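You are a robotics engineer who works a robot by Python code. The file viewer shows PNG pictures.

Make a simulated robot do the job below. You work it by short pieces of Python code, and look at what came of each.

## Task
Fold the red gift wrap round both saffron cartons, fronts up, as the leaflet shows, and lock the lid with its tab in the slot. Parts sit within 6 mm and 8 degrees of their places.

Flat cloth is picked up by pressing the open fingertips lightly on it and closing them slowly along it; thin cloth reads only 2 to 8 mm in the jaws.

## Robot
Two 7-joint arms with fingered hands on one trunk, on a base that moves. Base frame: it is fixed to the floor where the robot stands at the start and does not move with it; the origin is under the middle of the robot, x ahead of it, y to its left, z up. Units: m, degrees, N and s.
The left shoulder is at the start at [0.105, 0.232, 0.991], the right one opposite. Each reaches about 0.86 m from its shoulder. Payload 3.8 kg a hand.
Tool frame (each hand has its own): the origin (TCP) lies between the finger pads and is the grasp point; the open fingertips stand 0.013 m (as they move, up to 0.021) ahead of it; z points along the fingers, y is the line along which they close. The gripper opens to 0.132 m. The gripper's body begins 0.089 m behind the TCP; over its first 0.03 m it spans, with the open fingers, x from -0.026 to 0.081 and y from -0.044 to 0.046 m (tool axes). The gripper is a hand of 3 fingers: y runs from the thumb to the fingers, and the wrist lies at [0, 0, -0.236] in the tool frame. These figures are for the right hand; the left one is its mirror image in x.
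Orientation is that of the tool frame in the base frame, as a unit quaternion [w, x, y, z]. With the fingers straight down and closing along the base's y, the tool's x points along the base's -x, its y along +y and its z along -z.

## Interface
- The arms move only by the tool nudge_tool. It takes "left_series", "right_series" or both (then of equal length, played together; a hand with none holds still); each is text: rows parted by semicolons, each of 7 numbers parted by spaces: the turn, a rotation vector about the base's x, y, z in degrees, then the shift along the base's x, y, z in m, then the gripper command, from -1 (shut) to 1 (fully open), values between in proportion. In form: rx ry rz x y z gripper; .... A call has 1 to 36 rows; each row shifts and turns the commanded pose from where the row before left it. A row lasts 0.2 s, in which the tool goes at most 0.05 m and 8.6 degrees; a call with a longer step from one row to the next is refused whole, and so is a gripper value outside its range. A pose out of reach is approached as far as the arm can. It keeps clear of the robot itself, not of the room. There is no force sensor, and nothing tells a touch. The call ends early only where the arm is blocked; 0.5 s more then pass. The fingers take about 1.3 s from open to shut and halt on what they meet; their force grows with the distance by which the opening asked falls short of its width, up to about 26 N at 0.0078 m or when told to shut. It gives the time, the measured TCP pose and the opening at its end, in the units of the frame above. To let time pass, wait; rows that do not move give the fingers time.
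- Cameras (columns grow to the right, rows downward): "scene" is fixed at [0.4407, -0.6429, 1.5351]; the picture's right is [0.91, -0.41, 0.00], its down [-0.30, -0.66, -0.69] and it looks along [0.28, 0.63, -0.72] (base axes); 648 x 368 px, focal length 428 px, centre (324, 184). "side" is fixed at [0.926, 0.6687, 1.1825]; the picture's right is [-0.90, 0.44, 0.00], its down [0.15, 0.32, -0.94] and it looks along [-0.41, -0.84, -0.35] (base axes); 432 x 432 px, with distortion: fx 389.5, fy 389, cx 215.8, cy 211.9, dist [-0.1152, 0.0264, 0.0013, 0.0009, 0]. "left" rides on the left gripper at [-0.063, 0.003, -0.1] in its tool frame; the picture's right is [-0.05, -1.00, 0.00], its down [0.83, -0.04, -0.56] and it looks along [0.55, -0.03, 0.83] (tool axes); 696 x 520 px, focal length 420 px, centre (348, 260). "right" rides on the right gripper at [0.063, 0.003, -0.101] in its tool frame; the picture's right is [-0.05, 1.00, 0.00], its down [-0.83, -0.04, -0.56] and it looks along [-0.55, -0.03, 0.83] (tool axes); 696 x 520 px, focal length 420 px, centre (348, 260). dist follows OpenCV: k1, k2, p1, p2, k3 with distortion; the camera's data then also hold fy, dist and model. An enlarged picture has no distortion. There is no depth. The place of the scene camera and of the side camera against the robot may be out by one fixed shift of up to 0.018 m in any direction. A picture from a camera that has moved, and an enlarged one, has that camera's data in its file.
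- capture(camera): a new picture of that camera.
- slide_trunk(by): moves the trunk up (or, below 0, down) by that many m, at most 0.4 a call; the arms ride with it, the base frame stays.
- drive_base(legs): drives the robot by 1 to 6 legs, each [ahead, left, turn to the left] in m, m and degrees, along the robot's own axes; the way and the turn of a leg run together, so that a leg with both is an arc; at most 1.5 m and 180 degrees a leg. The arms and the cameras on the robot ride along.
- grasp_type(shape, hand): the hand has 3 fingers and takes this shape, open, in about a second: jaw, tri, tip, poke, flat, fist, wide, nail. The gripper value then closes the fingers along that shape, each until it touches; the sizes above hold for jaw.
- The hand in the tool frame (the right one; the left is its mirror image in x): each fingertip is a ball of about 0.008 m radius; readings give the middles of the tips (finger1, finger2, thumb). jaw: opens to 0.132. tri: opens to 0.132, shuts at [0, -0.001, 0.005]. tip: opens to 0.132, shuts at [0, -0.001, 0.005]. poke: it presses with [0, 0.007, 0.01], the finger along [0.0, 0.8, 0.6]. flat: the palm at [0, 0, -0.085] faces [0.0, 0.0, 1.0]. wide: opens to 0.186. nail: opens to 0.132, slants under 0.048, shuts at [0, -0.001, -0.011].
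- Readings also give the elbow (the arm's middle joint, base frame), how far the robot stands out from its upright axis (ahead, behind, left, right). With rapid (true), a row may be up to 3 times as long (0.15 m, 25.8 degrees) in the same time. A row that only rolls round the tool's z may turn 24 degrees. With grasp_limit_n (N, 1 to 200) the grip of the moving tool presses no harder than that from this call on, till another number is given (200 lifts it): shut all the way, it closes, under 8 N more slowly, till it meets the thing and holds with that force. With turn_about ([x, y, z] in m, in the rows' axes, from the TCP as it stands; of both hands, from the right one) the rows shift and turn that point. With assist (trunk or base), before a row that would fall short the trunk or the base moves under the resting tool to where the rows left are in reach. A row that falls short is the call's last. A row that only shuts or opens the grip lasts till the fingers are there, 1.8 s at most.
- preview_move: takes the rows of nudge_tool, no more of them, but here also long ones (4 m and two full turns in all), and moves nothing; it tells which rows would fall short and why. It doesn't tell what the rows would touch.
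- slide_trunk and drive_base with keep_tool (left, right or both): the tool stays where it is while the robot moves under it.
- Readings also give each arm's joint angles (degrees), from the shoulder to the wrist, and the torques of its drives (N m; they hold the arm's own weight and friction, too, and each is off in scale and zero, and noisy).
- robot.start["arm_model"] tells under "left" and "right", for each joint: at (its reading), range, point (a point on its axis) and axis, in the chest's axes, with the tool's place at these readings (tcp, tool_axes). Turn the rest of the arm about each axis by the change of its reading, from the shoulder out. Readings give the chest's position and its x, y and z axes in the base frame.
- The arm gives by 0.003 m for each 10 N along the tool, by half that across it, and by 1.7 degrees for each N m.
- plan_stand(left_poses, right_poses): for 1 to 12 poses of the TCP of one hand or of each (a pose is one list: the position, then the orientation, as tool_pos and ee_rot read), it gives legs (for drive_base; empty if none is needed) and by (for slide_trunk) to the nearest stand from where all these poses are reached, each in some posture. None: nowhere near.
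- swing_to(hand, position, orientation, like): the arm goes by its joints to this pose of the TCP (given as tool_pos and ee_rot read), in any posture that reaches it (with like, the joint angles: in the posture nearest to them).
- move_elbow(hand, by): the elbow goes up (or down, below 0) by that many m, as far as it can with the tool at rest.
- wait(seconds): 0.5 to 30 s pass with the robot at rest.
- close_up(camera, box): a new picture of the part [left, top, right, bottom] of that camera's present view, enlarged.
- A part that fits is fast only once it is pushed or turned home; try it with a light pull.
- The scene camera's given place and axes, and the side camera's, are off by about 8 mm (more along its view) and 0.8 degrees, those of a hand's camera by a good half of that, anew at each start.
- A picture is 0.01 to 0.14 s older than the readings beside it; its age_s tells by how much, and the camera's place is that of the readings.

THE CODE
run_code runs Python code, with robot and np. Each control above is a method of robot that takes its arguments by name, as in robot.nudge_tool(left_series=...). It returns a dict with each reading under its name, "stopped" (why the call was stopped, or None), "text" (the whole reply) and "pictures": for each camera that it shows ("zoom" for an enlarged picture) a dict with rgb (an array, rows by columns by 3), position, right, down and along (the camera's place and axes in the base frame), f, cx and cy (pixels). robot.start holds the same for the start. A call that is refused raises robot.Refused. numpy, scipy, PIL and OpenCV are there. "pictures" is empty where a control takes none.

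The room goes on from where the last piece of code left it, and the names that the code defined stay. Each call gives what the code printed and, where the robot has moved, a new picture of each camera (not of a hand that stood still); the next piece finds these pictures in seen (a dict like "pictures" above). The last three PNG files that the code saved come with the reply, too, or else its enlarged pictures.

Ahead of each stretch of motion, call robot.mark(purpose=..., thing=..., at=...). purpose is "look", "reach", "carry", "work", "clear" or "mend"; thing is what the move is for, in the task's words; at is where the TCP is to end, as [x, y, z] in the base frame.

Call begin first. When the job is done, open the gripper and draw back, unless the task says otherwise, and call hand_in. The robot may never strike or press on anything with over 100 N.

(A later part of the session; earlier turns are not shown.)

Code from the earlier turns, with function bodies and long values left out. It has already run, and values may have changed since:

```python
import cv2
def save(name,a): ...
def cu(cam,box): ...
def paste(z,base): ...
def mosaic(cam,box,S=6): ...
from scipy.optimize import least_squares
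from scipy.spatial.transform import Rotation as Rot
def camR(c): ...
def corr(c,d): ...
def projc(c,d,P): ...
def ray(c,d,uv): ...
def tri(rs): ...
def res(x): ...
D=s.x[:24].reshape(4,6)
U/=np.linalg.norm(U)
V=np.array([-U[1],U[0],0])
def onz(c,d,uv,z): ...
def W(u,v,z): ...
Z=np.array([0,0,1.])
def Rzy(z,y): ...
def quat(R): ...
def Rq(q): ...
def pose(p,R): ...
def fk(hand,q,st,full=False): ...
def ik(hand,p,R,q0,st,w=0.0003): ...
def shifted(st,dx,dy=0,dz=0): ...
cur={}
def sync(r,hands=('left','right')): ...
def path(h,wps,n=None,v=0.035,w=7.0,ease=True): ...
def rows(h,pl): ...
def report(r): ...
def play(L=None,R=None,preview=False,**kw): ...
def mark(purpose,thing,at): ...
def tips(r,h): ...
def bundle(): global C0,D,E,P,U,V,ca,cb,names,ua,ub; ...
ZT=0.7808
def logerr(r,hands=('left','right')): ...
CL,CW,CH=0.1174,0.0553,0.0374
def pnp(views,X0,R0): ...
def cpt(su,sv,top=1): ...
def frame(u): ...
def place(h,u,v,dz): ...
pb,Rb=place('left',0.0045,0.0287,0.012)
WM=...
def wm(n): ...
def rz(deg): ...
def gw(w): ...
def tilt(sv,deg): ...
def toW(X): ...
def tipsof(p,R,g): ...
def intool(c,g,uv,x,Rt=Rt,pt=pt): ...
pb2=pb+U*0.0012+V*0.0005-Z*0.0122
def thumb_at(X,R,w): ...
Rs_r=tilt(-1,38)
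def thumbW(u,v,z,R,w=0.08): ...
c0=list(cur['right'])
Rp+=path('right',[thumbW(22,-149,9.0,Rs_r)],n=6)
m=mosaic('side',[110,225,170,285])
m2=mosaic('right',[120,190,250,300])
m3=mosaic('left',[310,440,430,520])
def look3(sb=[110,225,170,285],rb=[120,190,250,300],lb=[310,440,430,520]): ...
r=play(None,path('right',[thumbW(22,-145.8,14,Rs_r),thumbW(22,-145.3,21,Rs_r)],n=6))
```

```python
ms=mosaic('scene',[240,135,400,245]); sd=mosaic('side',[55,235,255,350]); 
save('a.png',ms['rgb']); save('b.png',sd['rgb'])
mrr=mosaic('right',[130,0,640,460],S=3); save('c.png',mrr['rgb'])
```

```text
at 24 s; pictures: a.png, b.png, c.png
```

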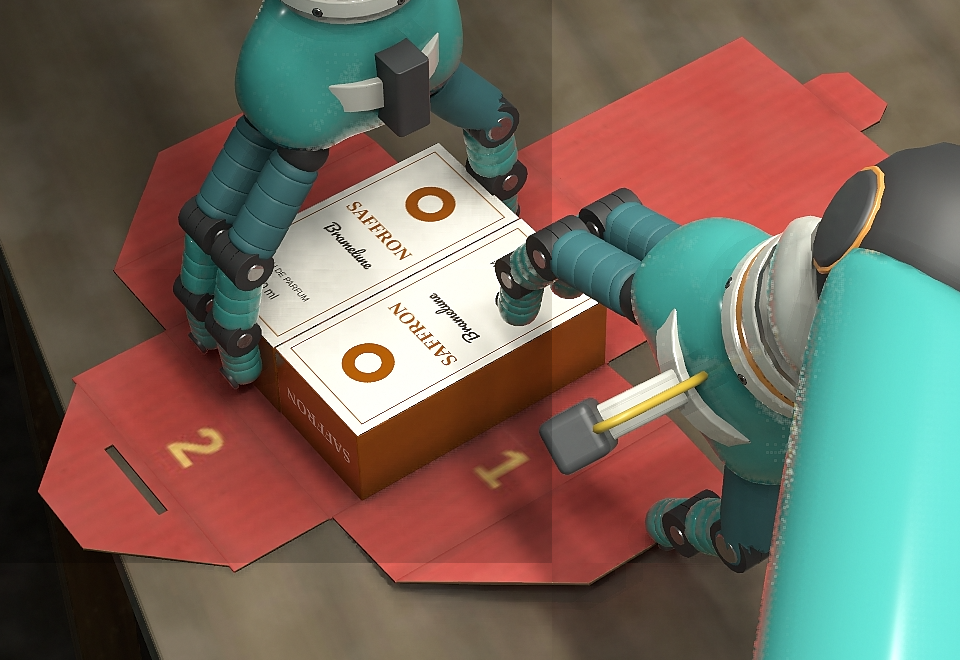

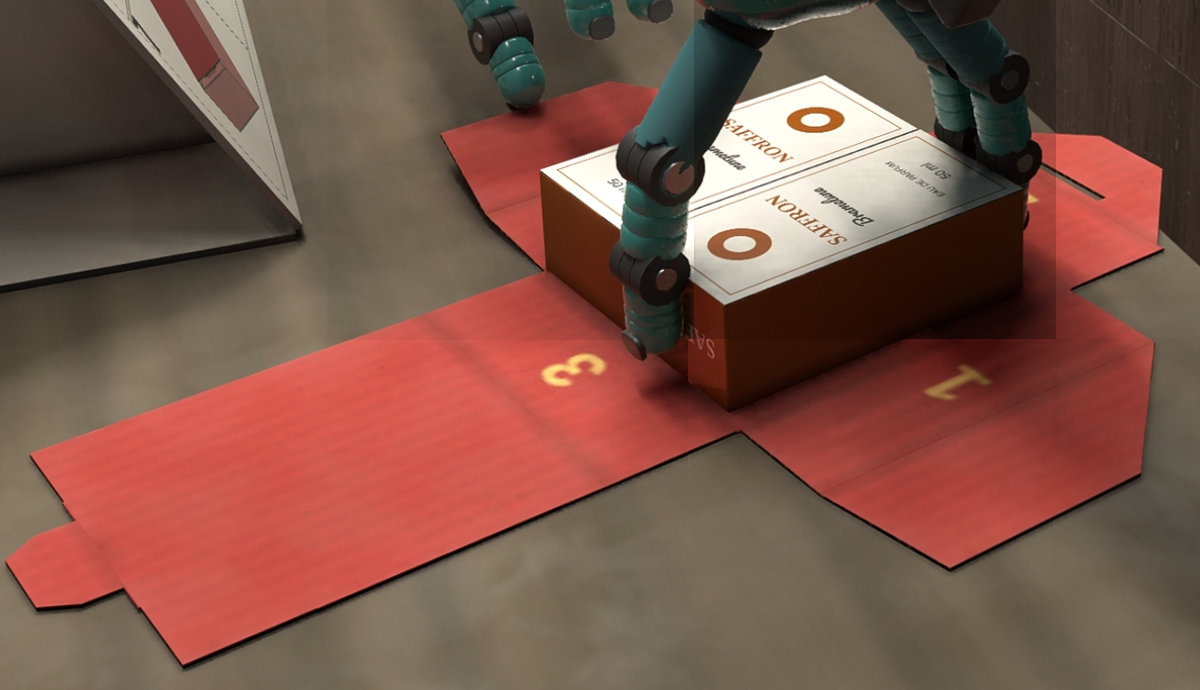

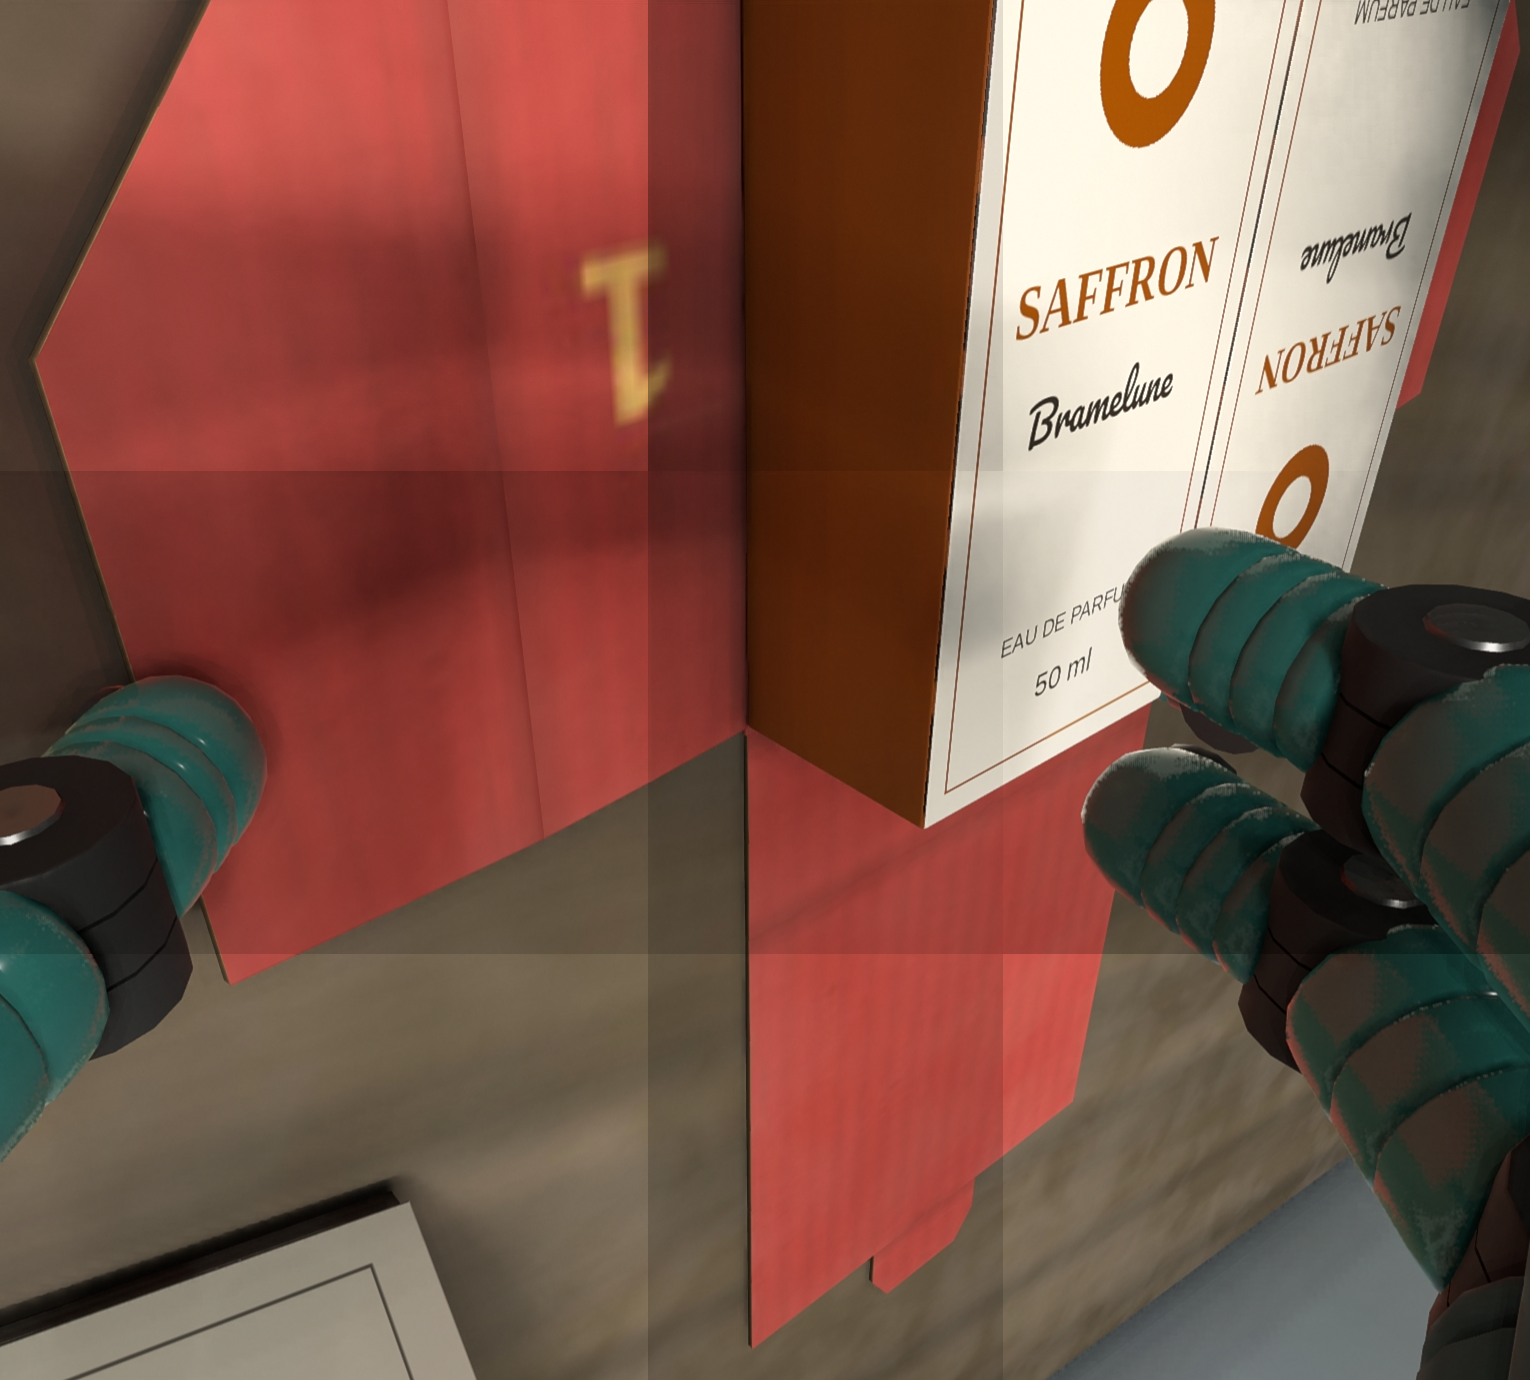

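```python
ST=dict(du=0,dv=0,yaw=0,R1=0,R2=0,L1=0,L2=0,F1=0,F2=0,B1=0,B2=0,B3=0,au=4.6,av=-28.7,ay=0,bu=4.6,bv=28.7,by=0)
# chain: (outward axis, sign, hinge distances, angle keys)
CHN={'R':(1,-1,[60.3,101.8],['R1','R2']),'L':(1,1,[60.3,101.8],['L1','L2']),'F':(0,-1,[66.1,109.3],['F1','F2']),'B':(0,1,[66.1,111.7,238.5],['B1','B2','B3'])}
WM.update(BwL=(111.7,59.8),BwR=(111.7,-59.8),t0L=(238.5,19),t0R=(238.5,-19),t1L=(250.3,19),t1R=(250.3,-19))
def foldpt(uv,s,off=0.0):
    """inner-face point (off<0: toward the outer face) in the wrap's frame, mm, z from the table"""
    u,v=uv
    k='B' if u>66.2 else 'F' if u<-66.2 else 'L' if v>60.4 else 'R' if v<-60.4 else None
    if k is None: return np.array([u,v,1.1+off])
    ax,sg,hs,ks=CHN[k]; d=sg*uv[ax]; x=hs[0]; z=0.55; a=0
    for i,h in enumerate(hs):
        if d<=h+1e-6: break
        a+=np.radians(s[ks[i]]); L=min(d,hs[i+1] if i+1<len(hs) else 1e9)-h
        x+=L*np.cos(a); z+=L*np.sin(a)
    x-=(0.55+off)*np.sin(a); z+=(0.55+off)*np.cos(a)
    return np.array([sg*x,v,z]) if ax==0 else np.array([u,sg*x,z])
def w2b(q,s):
    q=rz(s['yaw'])@np.array(q,float)+[s['du'],s['dv'],0]; return W(q[0]/1000,q[1]/1000,ZT+q[2]/1000)
def mpt(n,s):
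    if n in WM: return w2b(foldpt(WM[n],s),s)
    if n[:-1] in WM and n[-1]=='o': return w2b(foldpt(WM[n[:-1]],s,-1.1),s)
    c=n[0]; q=rz(s[c+'y'])@np.array([(1 if n[1]=='B' else -1)*CL*500,(1 if n[2]=='L' else -1)*CW*500,1.1+(0 if n[-1]=='b' else CH*1000)])+[s[c+'u'],s[c+'v'],0]
    return w2b(q,s)
def fit(views,keys,verbose=True):
    def f(x):
        s=dict(ST);s.update(zip(keys,x)); r=[]
        for c,g,o in views: r+=list(((projc(c,D[g],np.array([mpt(n,s) for n in o]))-np.array(list(o.values())))*(1 if g<2 else 0.3*1260/c['f'])).ravel())
        return np.r_[r,0.01*(x-x0)]
    x0=np.array([ST[k] for k in keys],float); s=least_squares(f,x0,loss='soft_l1',f_scale=2); ST.update(zip(keys,s.x))
    print({k:round(float(ST[k]),1) for k in keys},'rms',round(float(np.sqrt(np.mean(s.fun[:-len(keys)]**2))),2))
    if verbose:
        for c,g,o in views: print({n:np.round(projc(c,D[g],mpt(n,ST))[0]-uv).astype(int).tolist() for n,uv in o.items() if np.abs(projc(c,D[g],mpt(n,ST))[0]-uv).max()>3})
fit([(ms,0,dict(FR=(333,518),FL=(166,330),FwR=(235,571),FwL=(73,380),FtR=(83,548),FtL=(38,492),LwF=(114,272),LtF=(158,152),lidL=(741,37),tR=(887,106),RwF=(397,582),RtF=(590,583),aFR=(359,436),aFRb=(362,499),aFL=(275,349),aBRb=(605,363),bBL=(438,143),BR=(609,365))),
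     (sd,1,dict(lidR=(30,455),lidL=(184,664),BL=(740,431),FL=(1071,289),LtB=(950,568),LtF=(1141,473),LwF=(1155,343),FwL=(1163,249),RtB=(441,134),RtF=(610,81),RwB=(488,215),BR=(546,271),aBR=(540,170),aFR=(825,75),bBL=(724,305),bBLb=(728,410),bFL=(1023,188),bFR=(918,129),aFL=(915,128)))],
    ['du','dv','yaw','R1','R2','au','av','ay','bu','bv','by'])
```

```text
{'du': -0.3, 'dv': 6.1, 'yaw': -0.1, 'R1': 4.4, 'R2': 7.2, 'au': 6.5, 'av': -32.7, 'ay': 0.2, 'bu': 5.1, 'bv': 22.0, 'by': 0.4} rms 1.14
{}
{}
at 24 s; pictures: none, as the robot has not moved
```

```python
def arcR(psi,ch,tl):
    return thumbW(22,-54.2-ch*np.cos(np.radians(psi))-0.55,0.55+ch*np.sin(np.radians(psi))+7.2,tilt(-1,tl))
pb3=pb2-Z*0.002
Lp=path('left',[(pb3,Rb)],n=2)
Rp=[tuple(cur['right'])]+path('right',[arcR(14,91,36),arcR(20,90.3,34),arcR(27,89.5,31)],n=9)
mark('work','right side flap of the gift wrap',Rp[-1][0])
r=play(Lp,Rp)
print(r['right_fingertips'],toW(tips(r,'right')),r['right_joint torques'],r['left_joint torques'])
def look(sc=[240,135,400,245],sb=[55,215,255,350],hand=None,hb=[0,0,696,520],S=2):
    global ms,sd,mh
    ms=mosaic('scene',sc); sd=mosaic('side',sb); save('a.png',ms['rgb']); save('b.png',sd['rgb'])
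    if hand: mh=mosaic(hand,hb,S=S); save('c.png',mh['rgb'])
look(hand='right',hb=[120,190,250,300],S=6)
```

```text
left [0.678  0.0347 0.8059] err mm [0.  0.5 3.2] deg [-0.4  0.3 -0. ] w 0.1157 q [138.9, 52.5, -91.7, 110.0, -73.2, 78.1, 96.6]
right [ 0.722  -0.0809  0.8587] err mm [ 0.4 -0.2  0.5] deg [-0.2 -0.1 -0.1] w 0.0802 q [117.7, 72.2, -68.1, 104.5, 120.3, -72.9, -44.6]
[[0.0116, 0.0474, 0.0045], [-0.0116, 0.0482, 0.0055], [-0.0003, -0.0482, 0.0041]] [[  10.8  -52.2   98.3]
 [  34.   -51.    97.9]
 [  22.6 -134.5   49.7]] [13.59, 1.43, 7.27, -0.18, 0.79, 1.03, 0.11] [15.96, 1.2, 6.3, -2.0, -0.06, -0.33, 0.07]
at 27 s; pictures: scene, right, side, a.png, b.png, c.png
```

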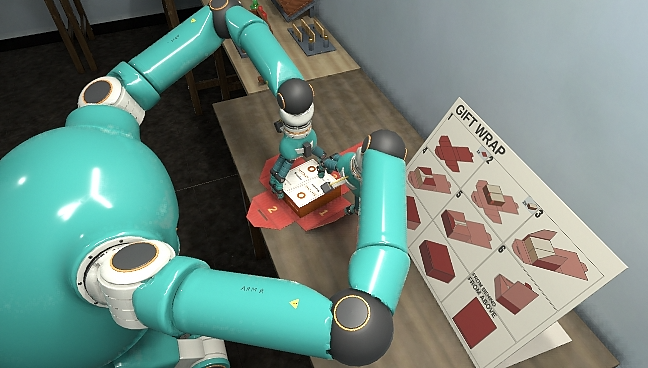

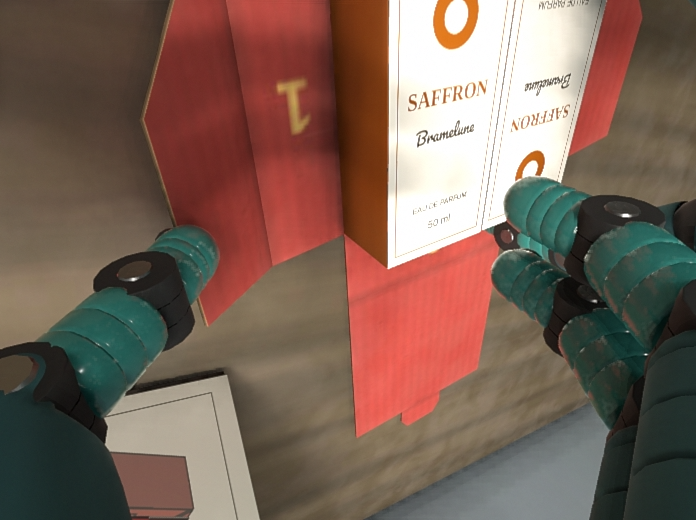

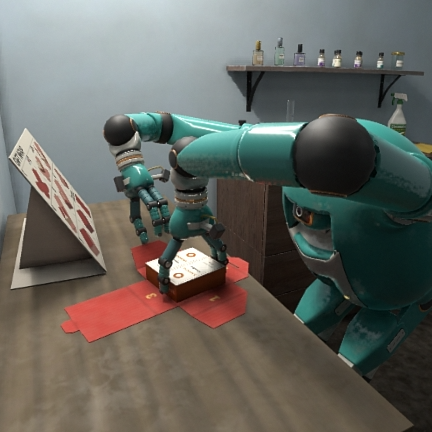

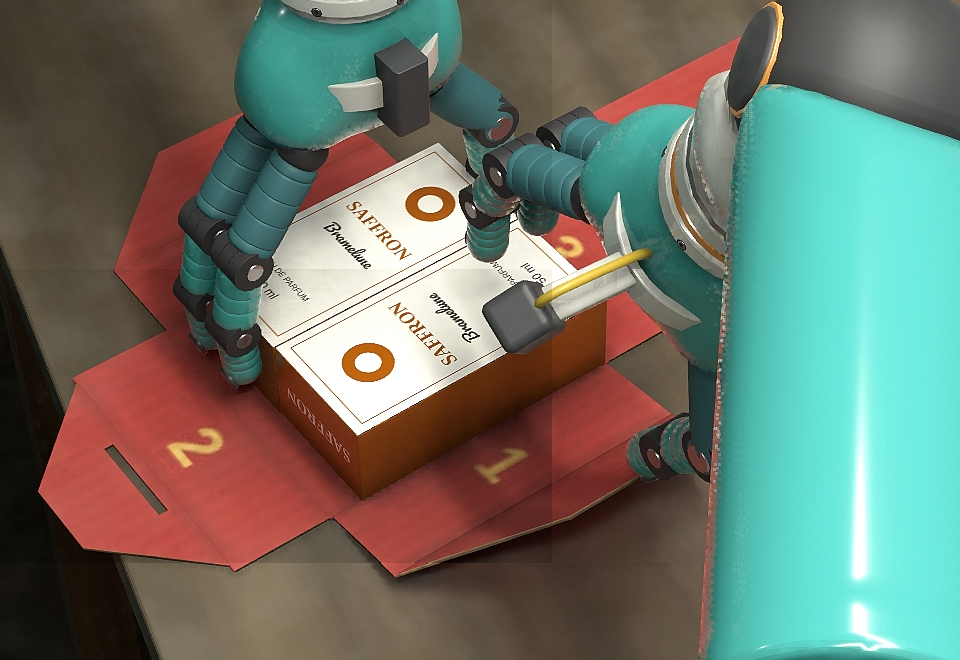

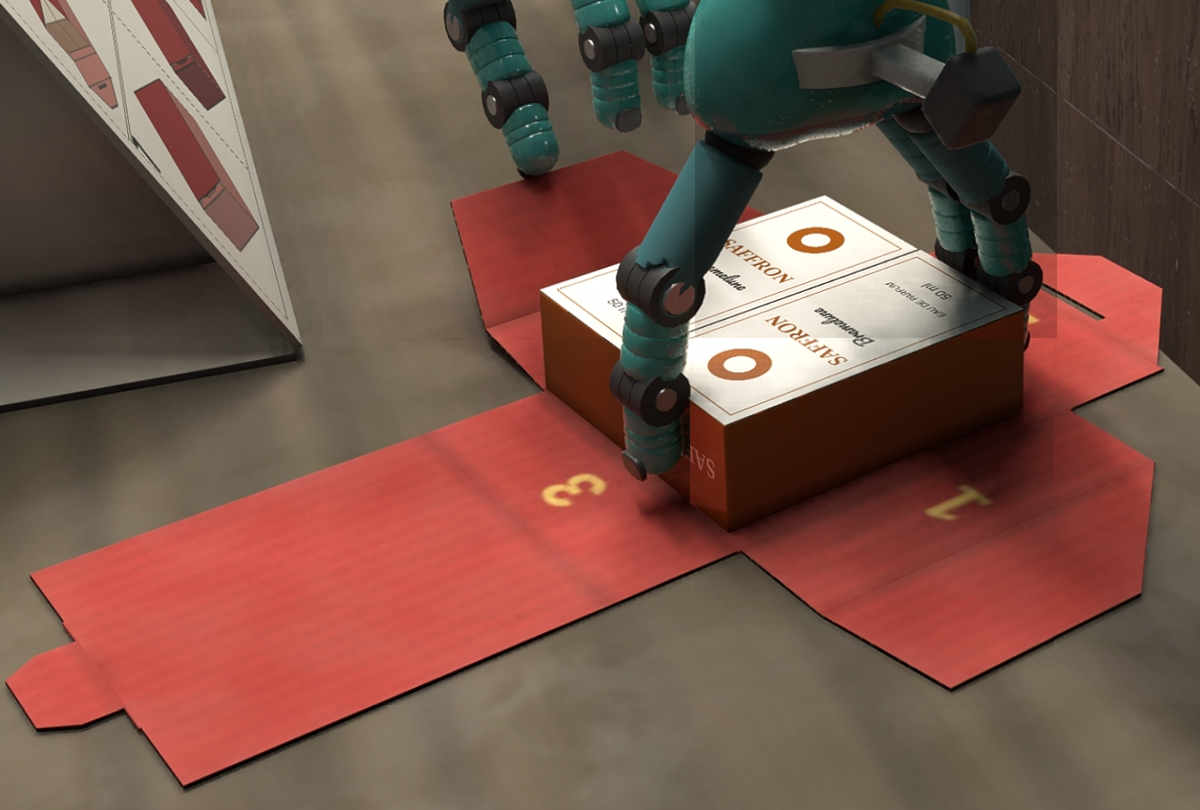

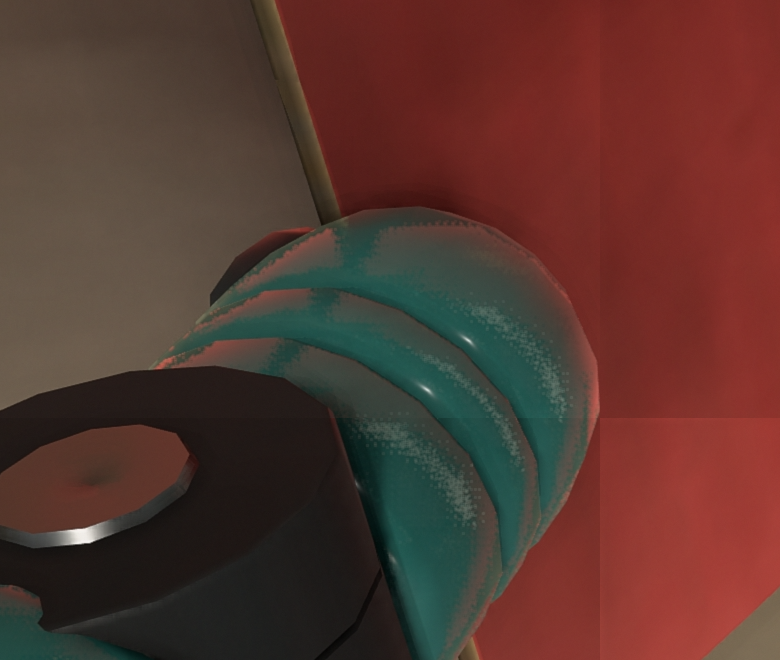

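```python
fit([(ms,0,dict(FR=(333,518),FL=(166,330),FwR=(235,571),FtL=(38,492),RwF=(395,575),RtF=(571,515),BR=(609,365))),
     (sd,1,dict(lidR=(30,575),lidL=(184,784),BL=(740,551),RtB=(452,202),RtF=(623,151),RwB=(487,329)))],['du','dv','yaw','R1','R2'])
Rp=path('right',[thumbW(22,-146,50,tilt(-1,36)),thumbW(22,-157,38,tilt(-1,44)),thumbW(22,-156,18,tilt(-1,52))],n=7)
mark('work','right side flap of the gift wrap',Rp[-1][0])
r=play(None,Rp)
print(r['right_fingertips'],toW(tips(r,'right')),r['right_joint torques'])
look()
```

```text
{'du': -0.1, 'dv': 6.0, 'yaw': -0.1, 'R1': 8.1, 'R2': 34.2} rms 1.05
{}
{}
left [0.678  0.0345 0.8059] err mm [0.  0.3 3.2] deg [-0.4  0.3 -0. ] w 0.1157 q [138.9, 52.5, -91.7, 110.0, -73.2, 78.1, 96.6]
right [ 0.7285 -0.113   0.8402] err mm [-0.7  1.4  0.2] deg [-0.  -0.1  0.1] w 0.0805 q [99.1, 78.9, -59.8, 99.7, 138.0, -65.9, -68.3]
[[0.0116, 0.0474, 0.0045], [-0.0116, 0.0482, 0.0055], [-0.0002, -0.0494, 0.0049]] [[   9.8  -95.2   93.9]
 [  33.   -93.9   94. ]
 [  21.9 -154.6   17.5]] [12.06, 6.33, 7.39, 0.34, 0.76, 0.57, 0.17]
at 29 s; pictures: scene, right, side, a.png, b.png
```

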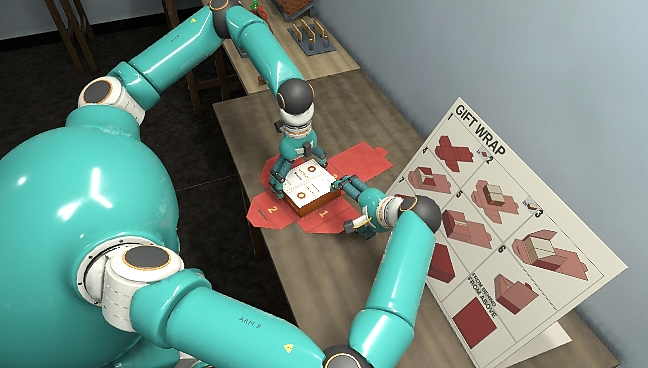

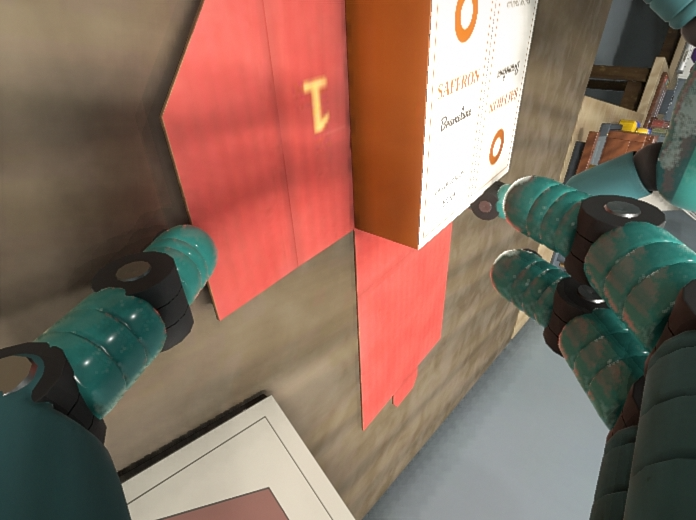

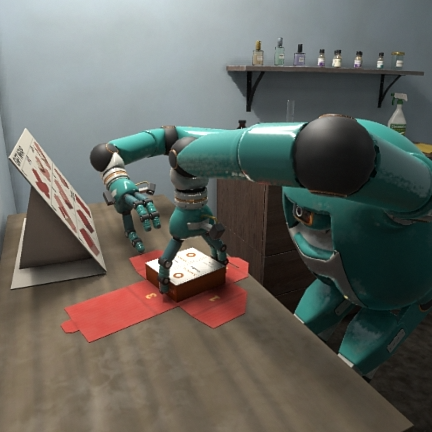

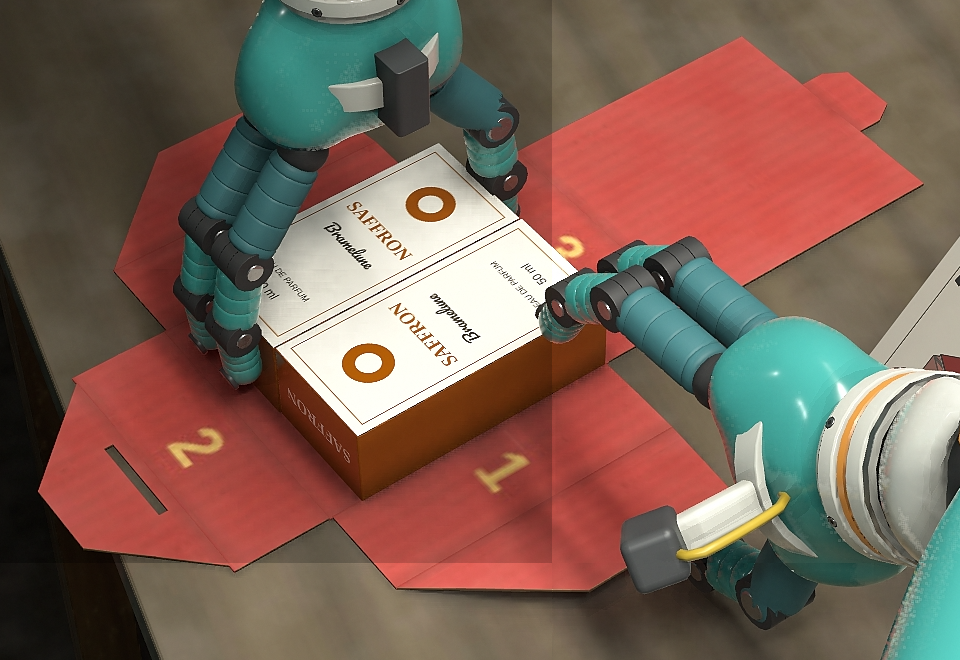

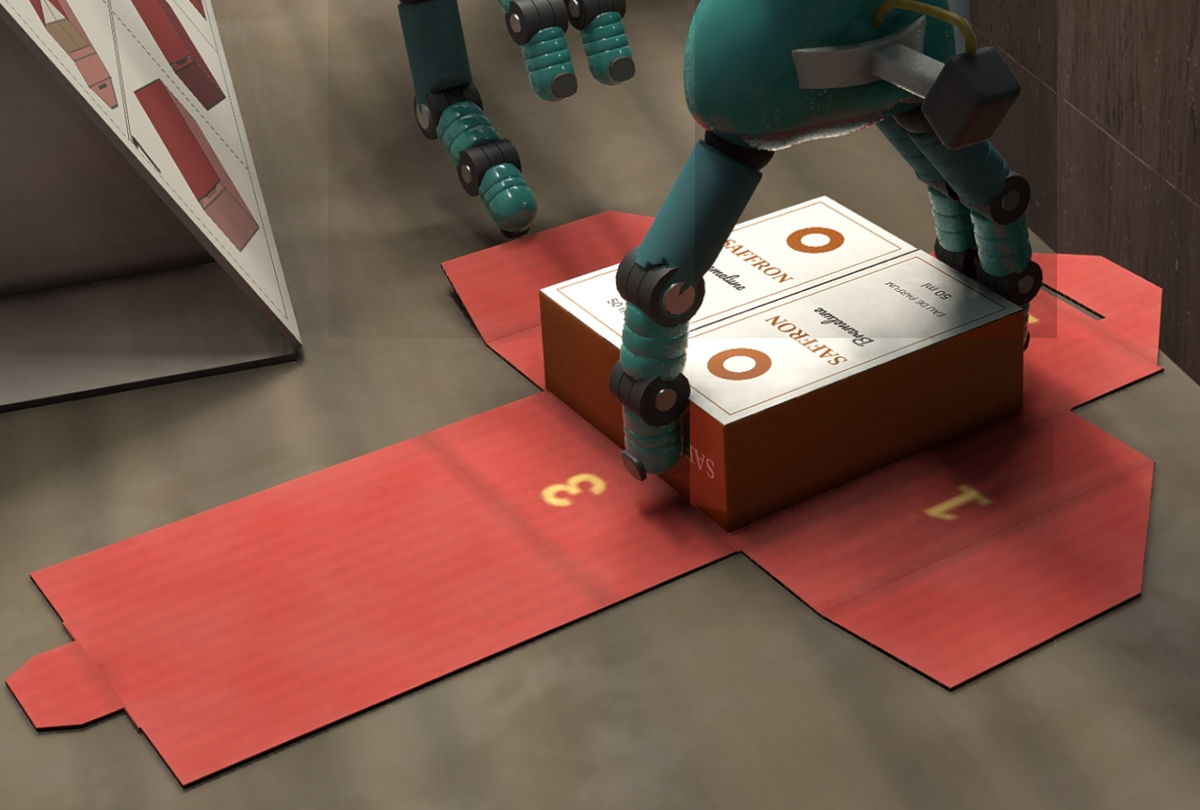

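```python
fit([(ms,0,dict(FR=(333,518),FL=(166,330),FwR=(235,571),FtL=(38,492),RwF=(398,587),RtF=(589,590),BR=(609,365))),
     (sd,1,dict(lidR=(30,575),lidL=(184,784),BL=(740,551),RtB=(441,263),RtF=(610,210),RwB=(486,343)))],['du','dv','yaw','R1','R2'])
print(toW(mpt('RtF',ST)))
m=mosaic('right',[120,190,250,330]); save('c.png',m['rgb'])
```

```text
{'du': -0.1, 'dv': 5.9, 'yaw': -0.1, 'R1': 0.0, 'R2': 10.9} rms 0.94
{}
{}
[[ -14.  -145.1   10.6]]
at 29 s; pictures: c.png
```

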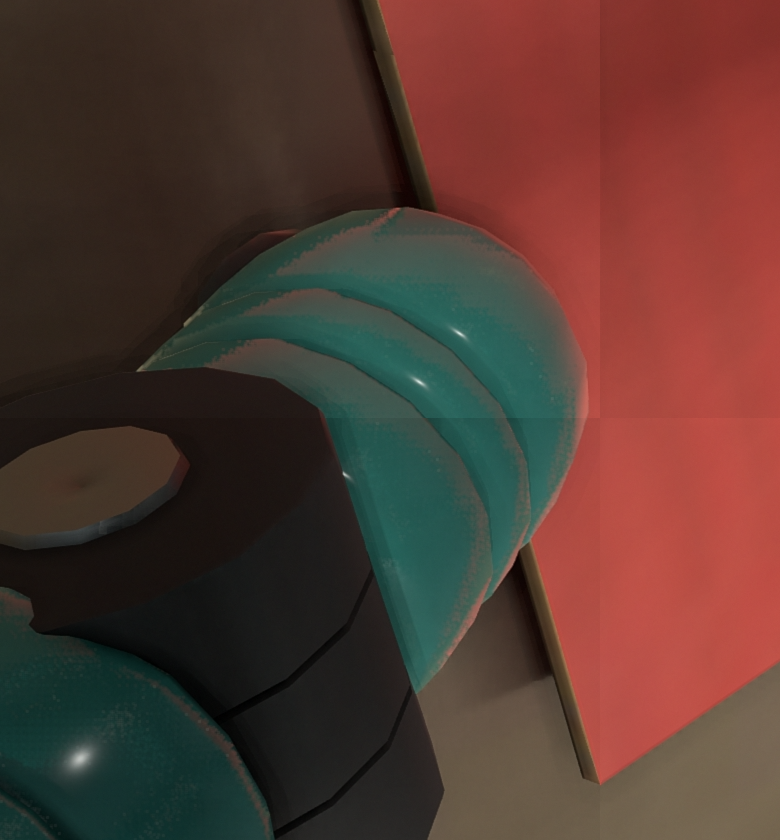

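```python
def eR(phi,tl,c=1.5):
    a=np.radians(phi); return thumbW(22,-95.8-(50.2-c)*np.cos(a)-8.2-1.0,0.55+(50.2-c)*np.sin(a)+0.3,tilt(-1,tl))
wp=[thumbW(22,-155.5,11.0,tilt(-1,52)),thumbW(22,-153.0,11.0,tilt(-1,52))]+[eR(p,52+(p-10)*0.1) for p in (20,30,40,50,60,66)]
Rp=path('right',wp,n=15)
mark('work','right side flap of the gift wrap',Rp[-1][0])
r=play(None,Rp)
print(r['right_fingertips'],toW(tips(r,'right')),r['right_joint torques'])
look()
```

```text
left [0.678  0.0345 0.8058] err mm [0.  0.3 3.1] deg [-0.4  0.3 -0. ] w 0.1157 q [139.0, 52.5, -91.7, 110.0, -73.1, 78.1, 96.6]
right [ 0.7213 -0.0877  0.8702] err mm [-2.   0.3  0.4] deg [ 0.  -0.1  0.1] w 0.0804 q [99.7, 77.9, -58.0, 101.0, 142.4, -63.4, -67.3]
[[0.0116, 0.0474, 0.0045], [-0.0116, 0.0482, 0.0055], [0.0008, -0.0492, 0.0042]] [[   8.5  -72.5  127. ]
 [  31.7  -71.2  127.2]
 [  19.4 -124.5   45.6]] [11.98, 4.78, 7.24, 0.52, 0.9, 0.63, 0.12]
at 33 s; pictures: scene, right, side, a.png, b.png
```

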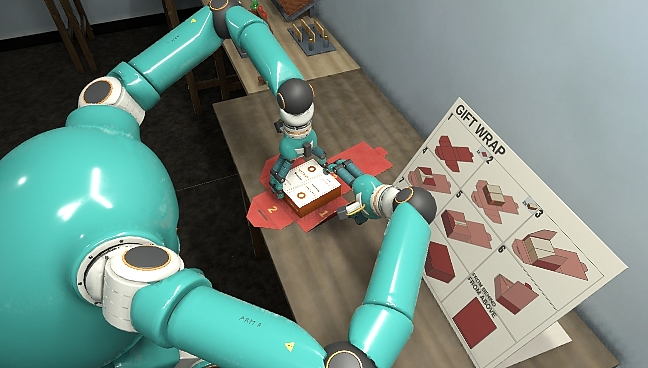

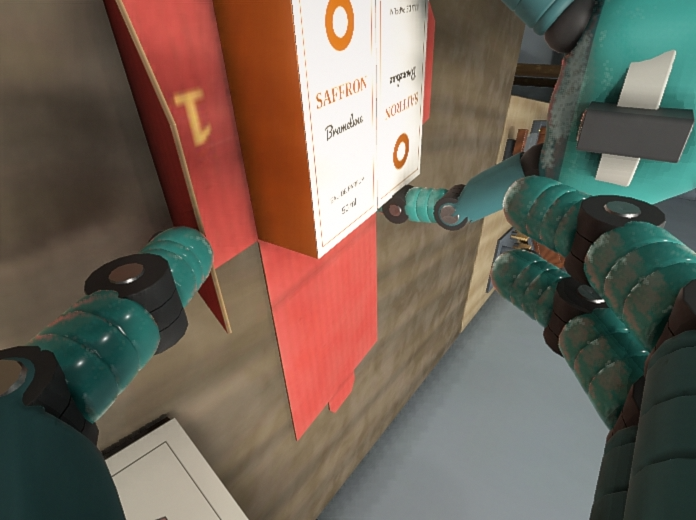

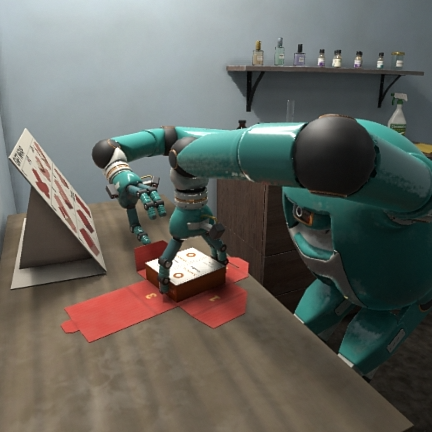

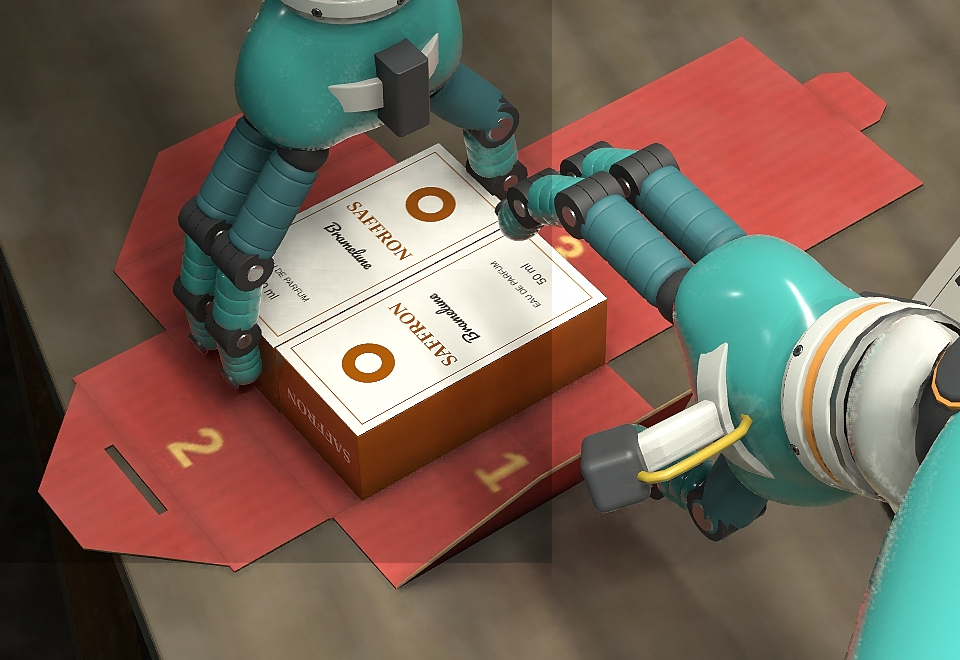

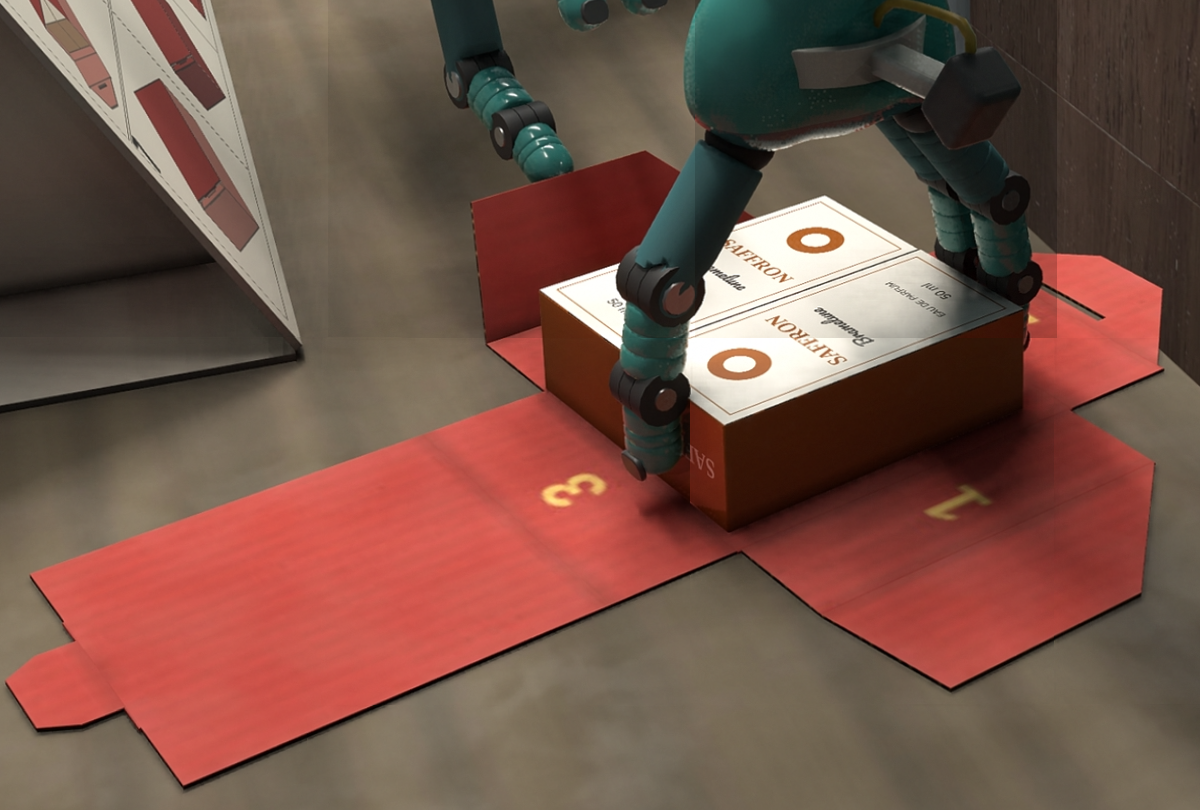

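```python
def thw(u,v,z,R,w): return (thumb_at(W(u/1000,v/1000,ZT+z/1000),R,w/1000),R,gw(w/1000))
def hR(out,up,tl,w=80,u=22,H=-54.3-0.8): return thw(u,H-out,0.55+up,tilt(-1,tl),w)
wp=[hR(66,28,58),hR(59.5,12,58),hR(51,27.3,59,78,20),hR(38.8,40.1,61,74,17),hR(33,44,62,72,15),hR(42,32,63,70,12),hR(43.5,19,64,68,10),hR(36,15.5,65,66,8),hR(27.3,23.6,66,65,5),hR(20.2,29.9,67,65,3),hR(11.8,34,68,65,3)]
Rp=path('right',wp,v=0.008,w=3)
print(len(Rp)); play(None,Rp,preview=True)
mark('work','right side wall of the gift wrap',Rp[-1][0])
r=play(None,Rp)
print(r['right_fingertips'],toW(tips(r,'right')),r['right_joint torques'])
look()
```

```text
22
every row is in reach
right fingertips at the last pose, as now bent (base frame): [[0.677, -0.026, 0.899], [0.7, -0.021, 0.899], [0.697, -0.06, 0.808]]
left [0.6782 0.0358 0.8054] err mm [0.2 1.6 2.7] deg [-0.2  0.3 -0. ] w 0.1157 q [139.2, 52.7, -91.6, 110.1, -73.0, 78.3, 96.5]
right [ 0.6944 -0.046   0.8556] err mm [-0.   0.5  0.3] deg [ 0.2 -0.2 -0.1] w 0.0647 q [89.4, 74.6, -52.6, 107.2, 145.8, -53.6, -71.1]
[[0.0119, 0.0401, 0.005], [-0.0113, 0.0396, 0.0048], [0.0006, -0.0418, 0.0042]] [[ -8.9 -35.5 110.1]
 [ 14.3 -35.9 109.8]
 [  2.6 -66.8  34.4]] [12.42, 5.82, 7.74, 0.85, 1.05, 0.71, 0.12]
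at 38 s; pictures: scene, right, side, a.png, b.png
```

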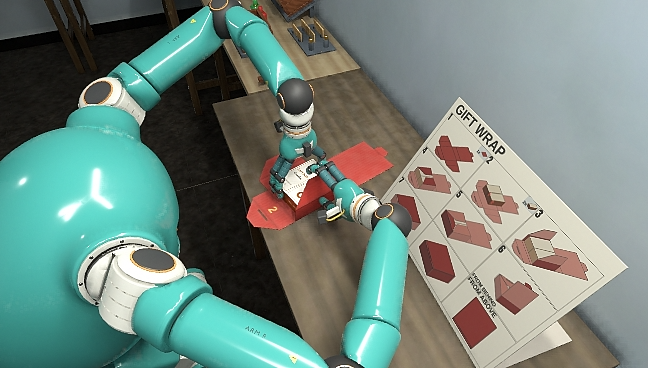

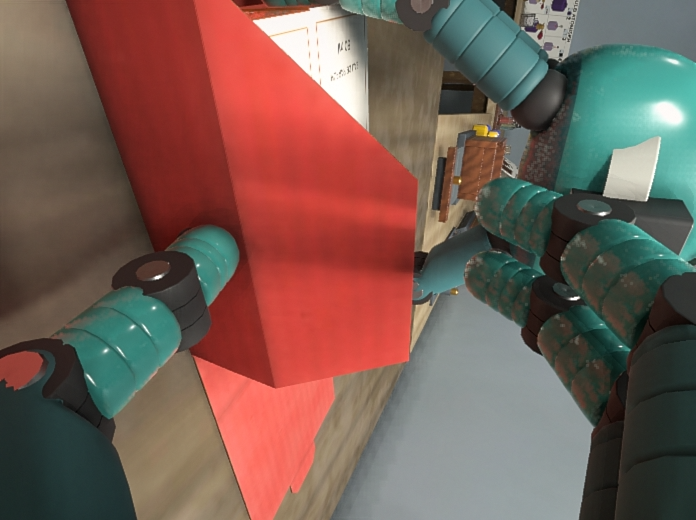

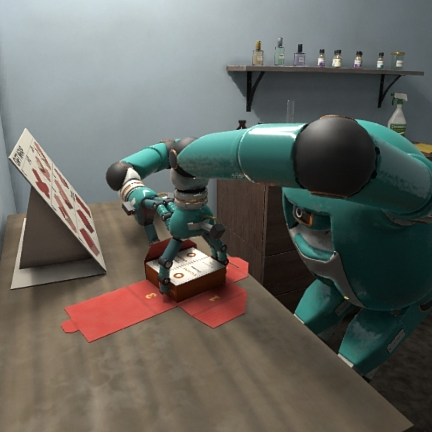

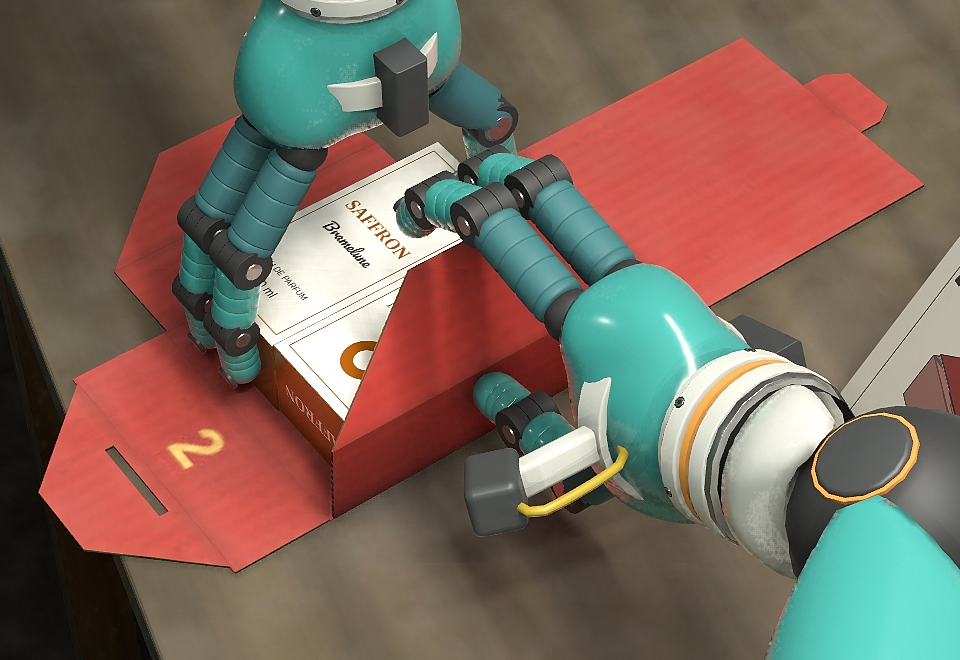

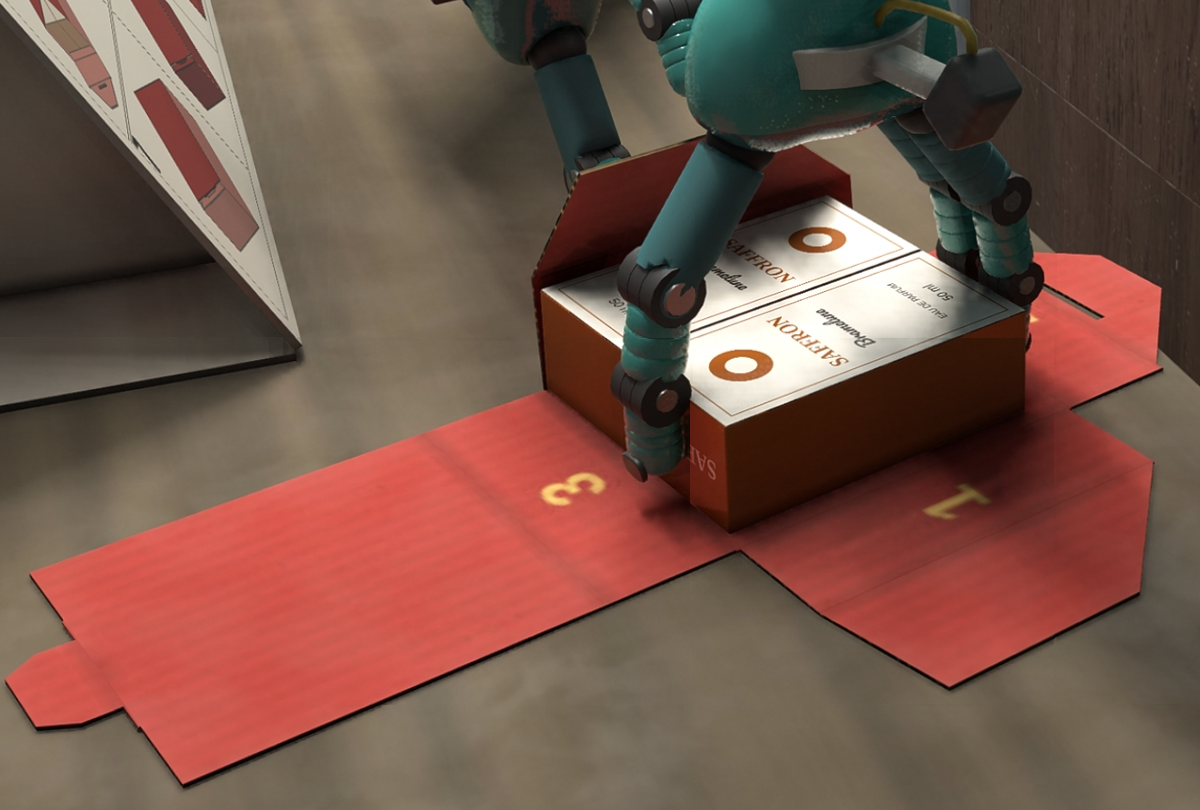

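```python
sr=seen['right']
fit([(ms,0,dict(FR=(333,518),FL=(166,330),FwR=(235,571),FtL=(39,492),RwFo=(334,449),RtFo=(409,270),lidR=(923,185),lidL=(741,38),aFL=(272,347),bBL=(438,142))),
     (sd,1,dict(lidR=(30,575),lidL=(183,784),BL=(739,551),RtB=(581,176),RwB=(535,279),RwF=(850,176),aBR=(542,289),aFR=(828,195),aFL=(918,249),bBL=(727,425),bFL=(1025,309),bBLb=(730,530),bFR=(920,250))),
     (sr,2,dict(RtFo=(417,180),RtBo=(409,360),RwBo=(275,387)))],['du','dv','yaw','R1','R2','au','av','ay','bu','bv','by'])
```

```text
{'du': -0.2, 'dv': 5.9, 'yaw': -0.1, 'R1': 85.9, 'R2': 32.4, 'au': 5.2, 'av': -33.1, 'ay': -0.5, 'bu': 4.7, 'bv': 22.8, 'by': 0.4} rms 1.51
{'RwFo': [-1, 4], 'bBL': [0, 3]}
{}
{'RtFo': [2, 4], 'RwBo': [2, 4]}
at 38 s; pictures: none, as the robot has not moved
```

```python
def tiltL(deg):
    a=np.radians(deg); return Rzy(-Z*np.cos(a)-V*np.sin(a),V)
def fing_at(X,R,w): return X-R@np.array([0,w/2+0.0079,0.005])
def fgw(u,v,z,R,w): return (fing_at(W(u/1000,v/1000,ZT+z/1000),R,w/1000),R,gw(w/1000))
pl_=fgw(22,167,14.5,tiltL(38),70)
p0=pb2+Z*0.001
Lp=[(p0,Rb,-1),(p0,Rb,1)]
c0=list(cur['left']); cur['left']=list(Lp[-1])
Lp+=path('left',[(p0+Z*0.036+V*0.001,Rb,1),(p0+Z*0.052+V*0.04,rz(-15)@Rb,0.9),(pl_[0]+Z*0.026-V*0.003,Rot.from_rotvec(-U*np.radians(26)).as_matrix()@rz(-65)@Rb,0.35),pl_],n=20); cur['left']=c0
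def tipsof(p,R,g):
    w=(g+1)*0.066; return p+np.array([[0.012,w/2+0.008,0.005],[-0.012,w/2+0.008,0.005],[0,-w/2-0.0085,0.0045]])@R.T
print(np.array([toW(tipsof(*x)).ravel() for x in Lp])[::2])
play(Lp,None,preview=True)
mark('reach','left side flap of the gift wrap',pl_[0])
r=play(Lp,None); logerr(r,['left'])
print(r['left_fingertips'],toW(tips(r,'left')),r['left_joint torques'])
look()
```

```text
[[ -3.3  14.8  19.9  -3.2  38.8  19.9  13.3  26.7  20.4]
 [-69.3  15.1  26.5 -69.2  39.1  26.5  79.3  26.5  27. ]
 [-69.3  20.8  59.8 -68.3  44.8  59.8  78.6  26.8  60.3]
 [-66.9  72.4  71.9 -60.8  95.6  71.9  73.6  47.8  72.4]
 [-55.5 104.6  67.8 -45.1 126.1  66.1  70.3  57.6  77. ]
 [-42.5 132.2  62.5 -28.1 151.1  59.5  65.3  68.3  81.3]
 [-29.1 153.3  56.8 -11.3 168.9  52.8  58.4  78.3  84.8]
 [-16.7 166.4  50.9   3.9 177.8  46.5  49.7  85.7  87.2]
 [ -6.1 170.1  42.9  16.5 177.2  39.2  39.4  89.9  87.4]
 [  3.7 169.4  27.4  27.4 172.4  25.7  29.1  95.   78.5]
 [  9.3 167.4  15.8  33.3 167.7  15.6  22.8  98.7  69.3]]
every row is in reach
left fingertips at the last pose, as now bent (base frame): [[0.671, 0.194, 0.781], [0.648, 0.189, 0.781], [0.682, 0.091, 0.862]]
left [0.6697 0.1454 0.8262] err mm [-1.   0.6  0.5] deg [ 0.3  0.2 -0. ] w 0.07 q [112.8, 98.1, -75.3, 130.2, -64.8, 47.3, -25.8]
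right [ 0.6948 -0.0465  0.8556] err mm [0.4 0.  0.3] deg [ 0.2 -0.2 -0.1] w 0.0646 q [89.3, 74.5, -52.6, 107.1, 145.8, -53.6, -71.3]
[[-0.0122, 0.0421, 0.0051], [0.012, 0.0423, 0.005], [0.0002, -0.0449, 0.0043]] [[ 33.4 167.2  15.6]
 [  9.2 167.5  15.6]
 [ 21.   98.9  69.4]] [10.23, 2.56, 6.99, -1.82, 0.08, -0.4, 0.18]
at 43 s; pictures: scene, left, side, a.png, b.png
```

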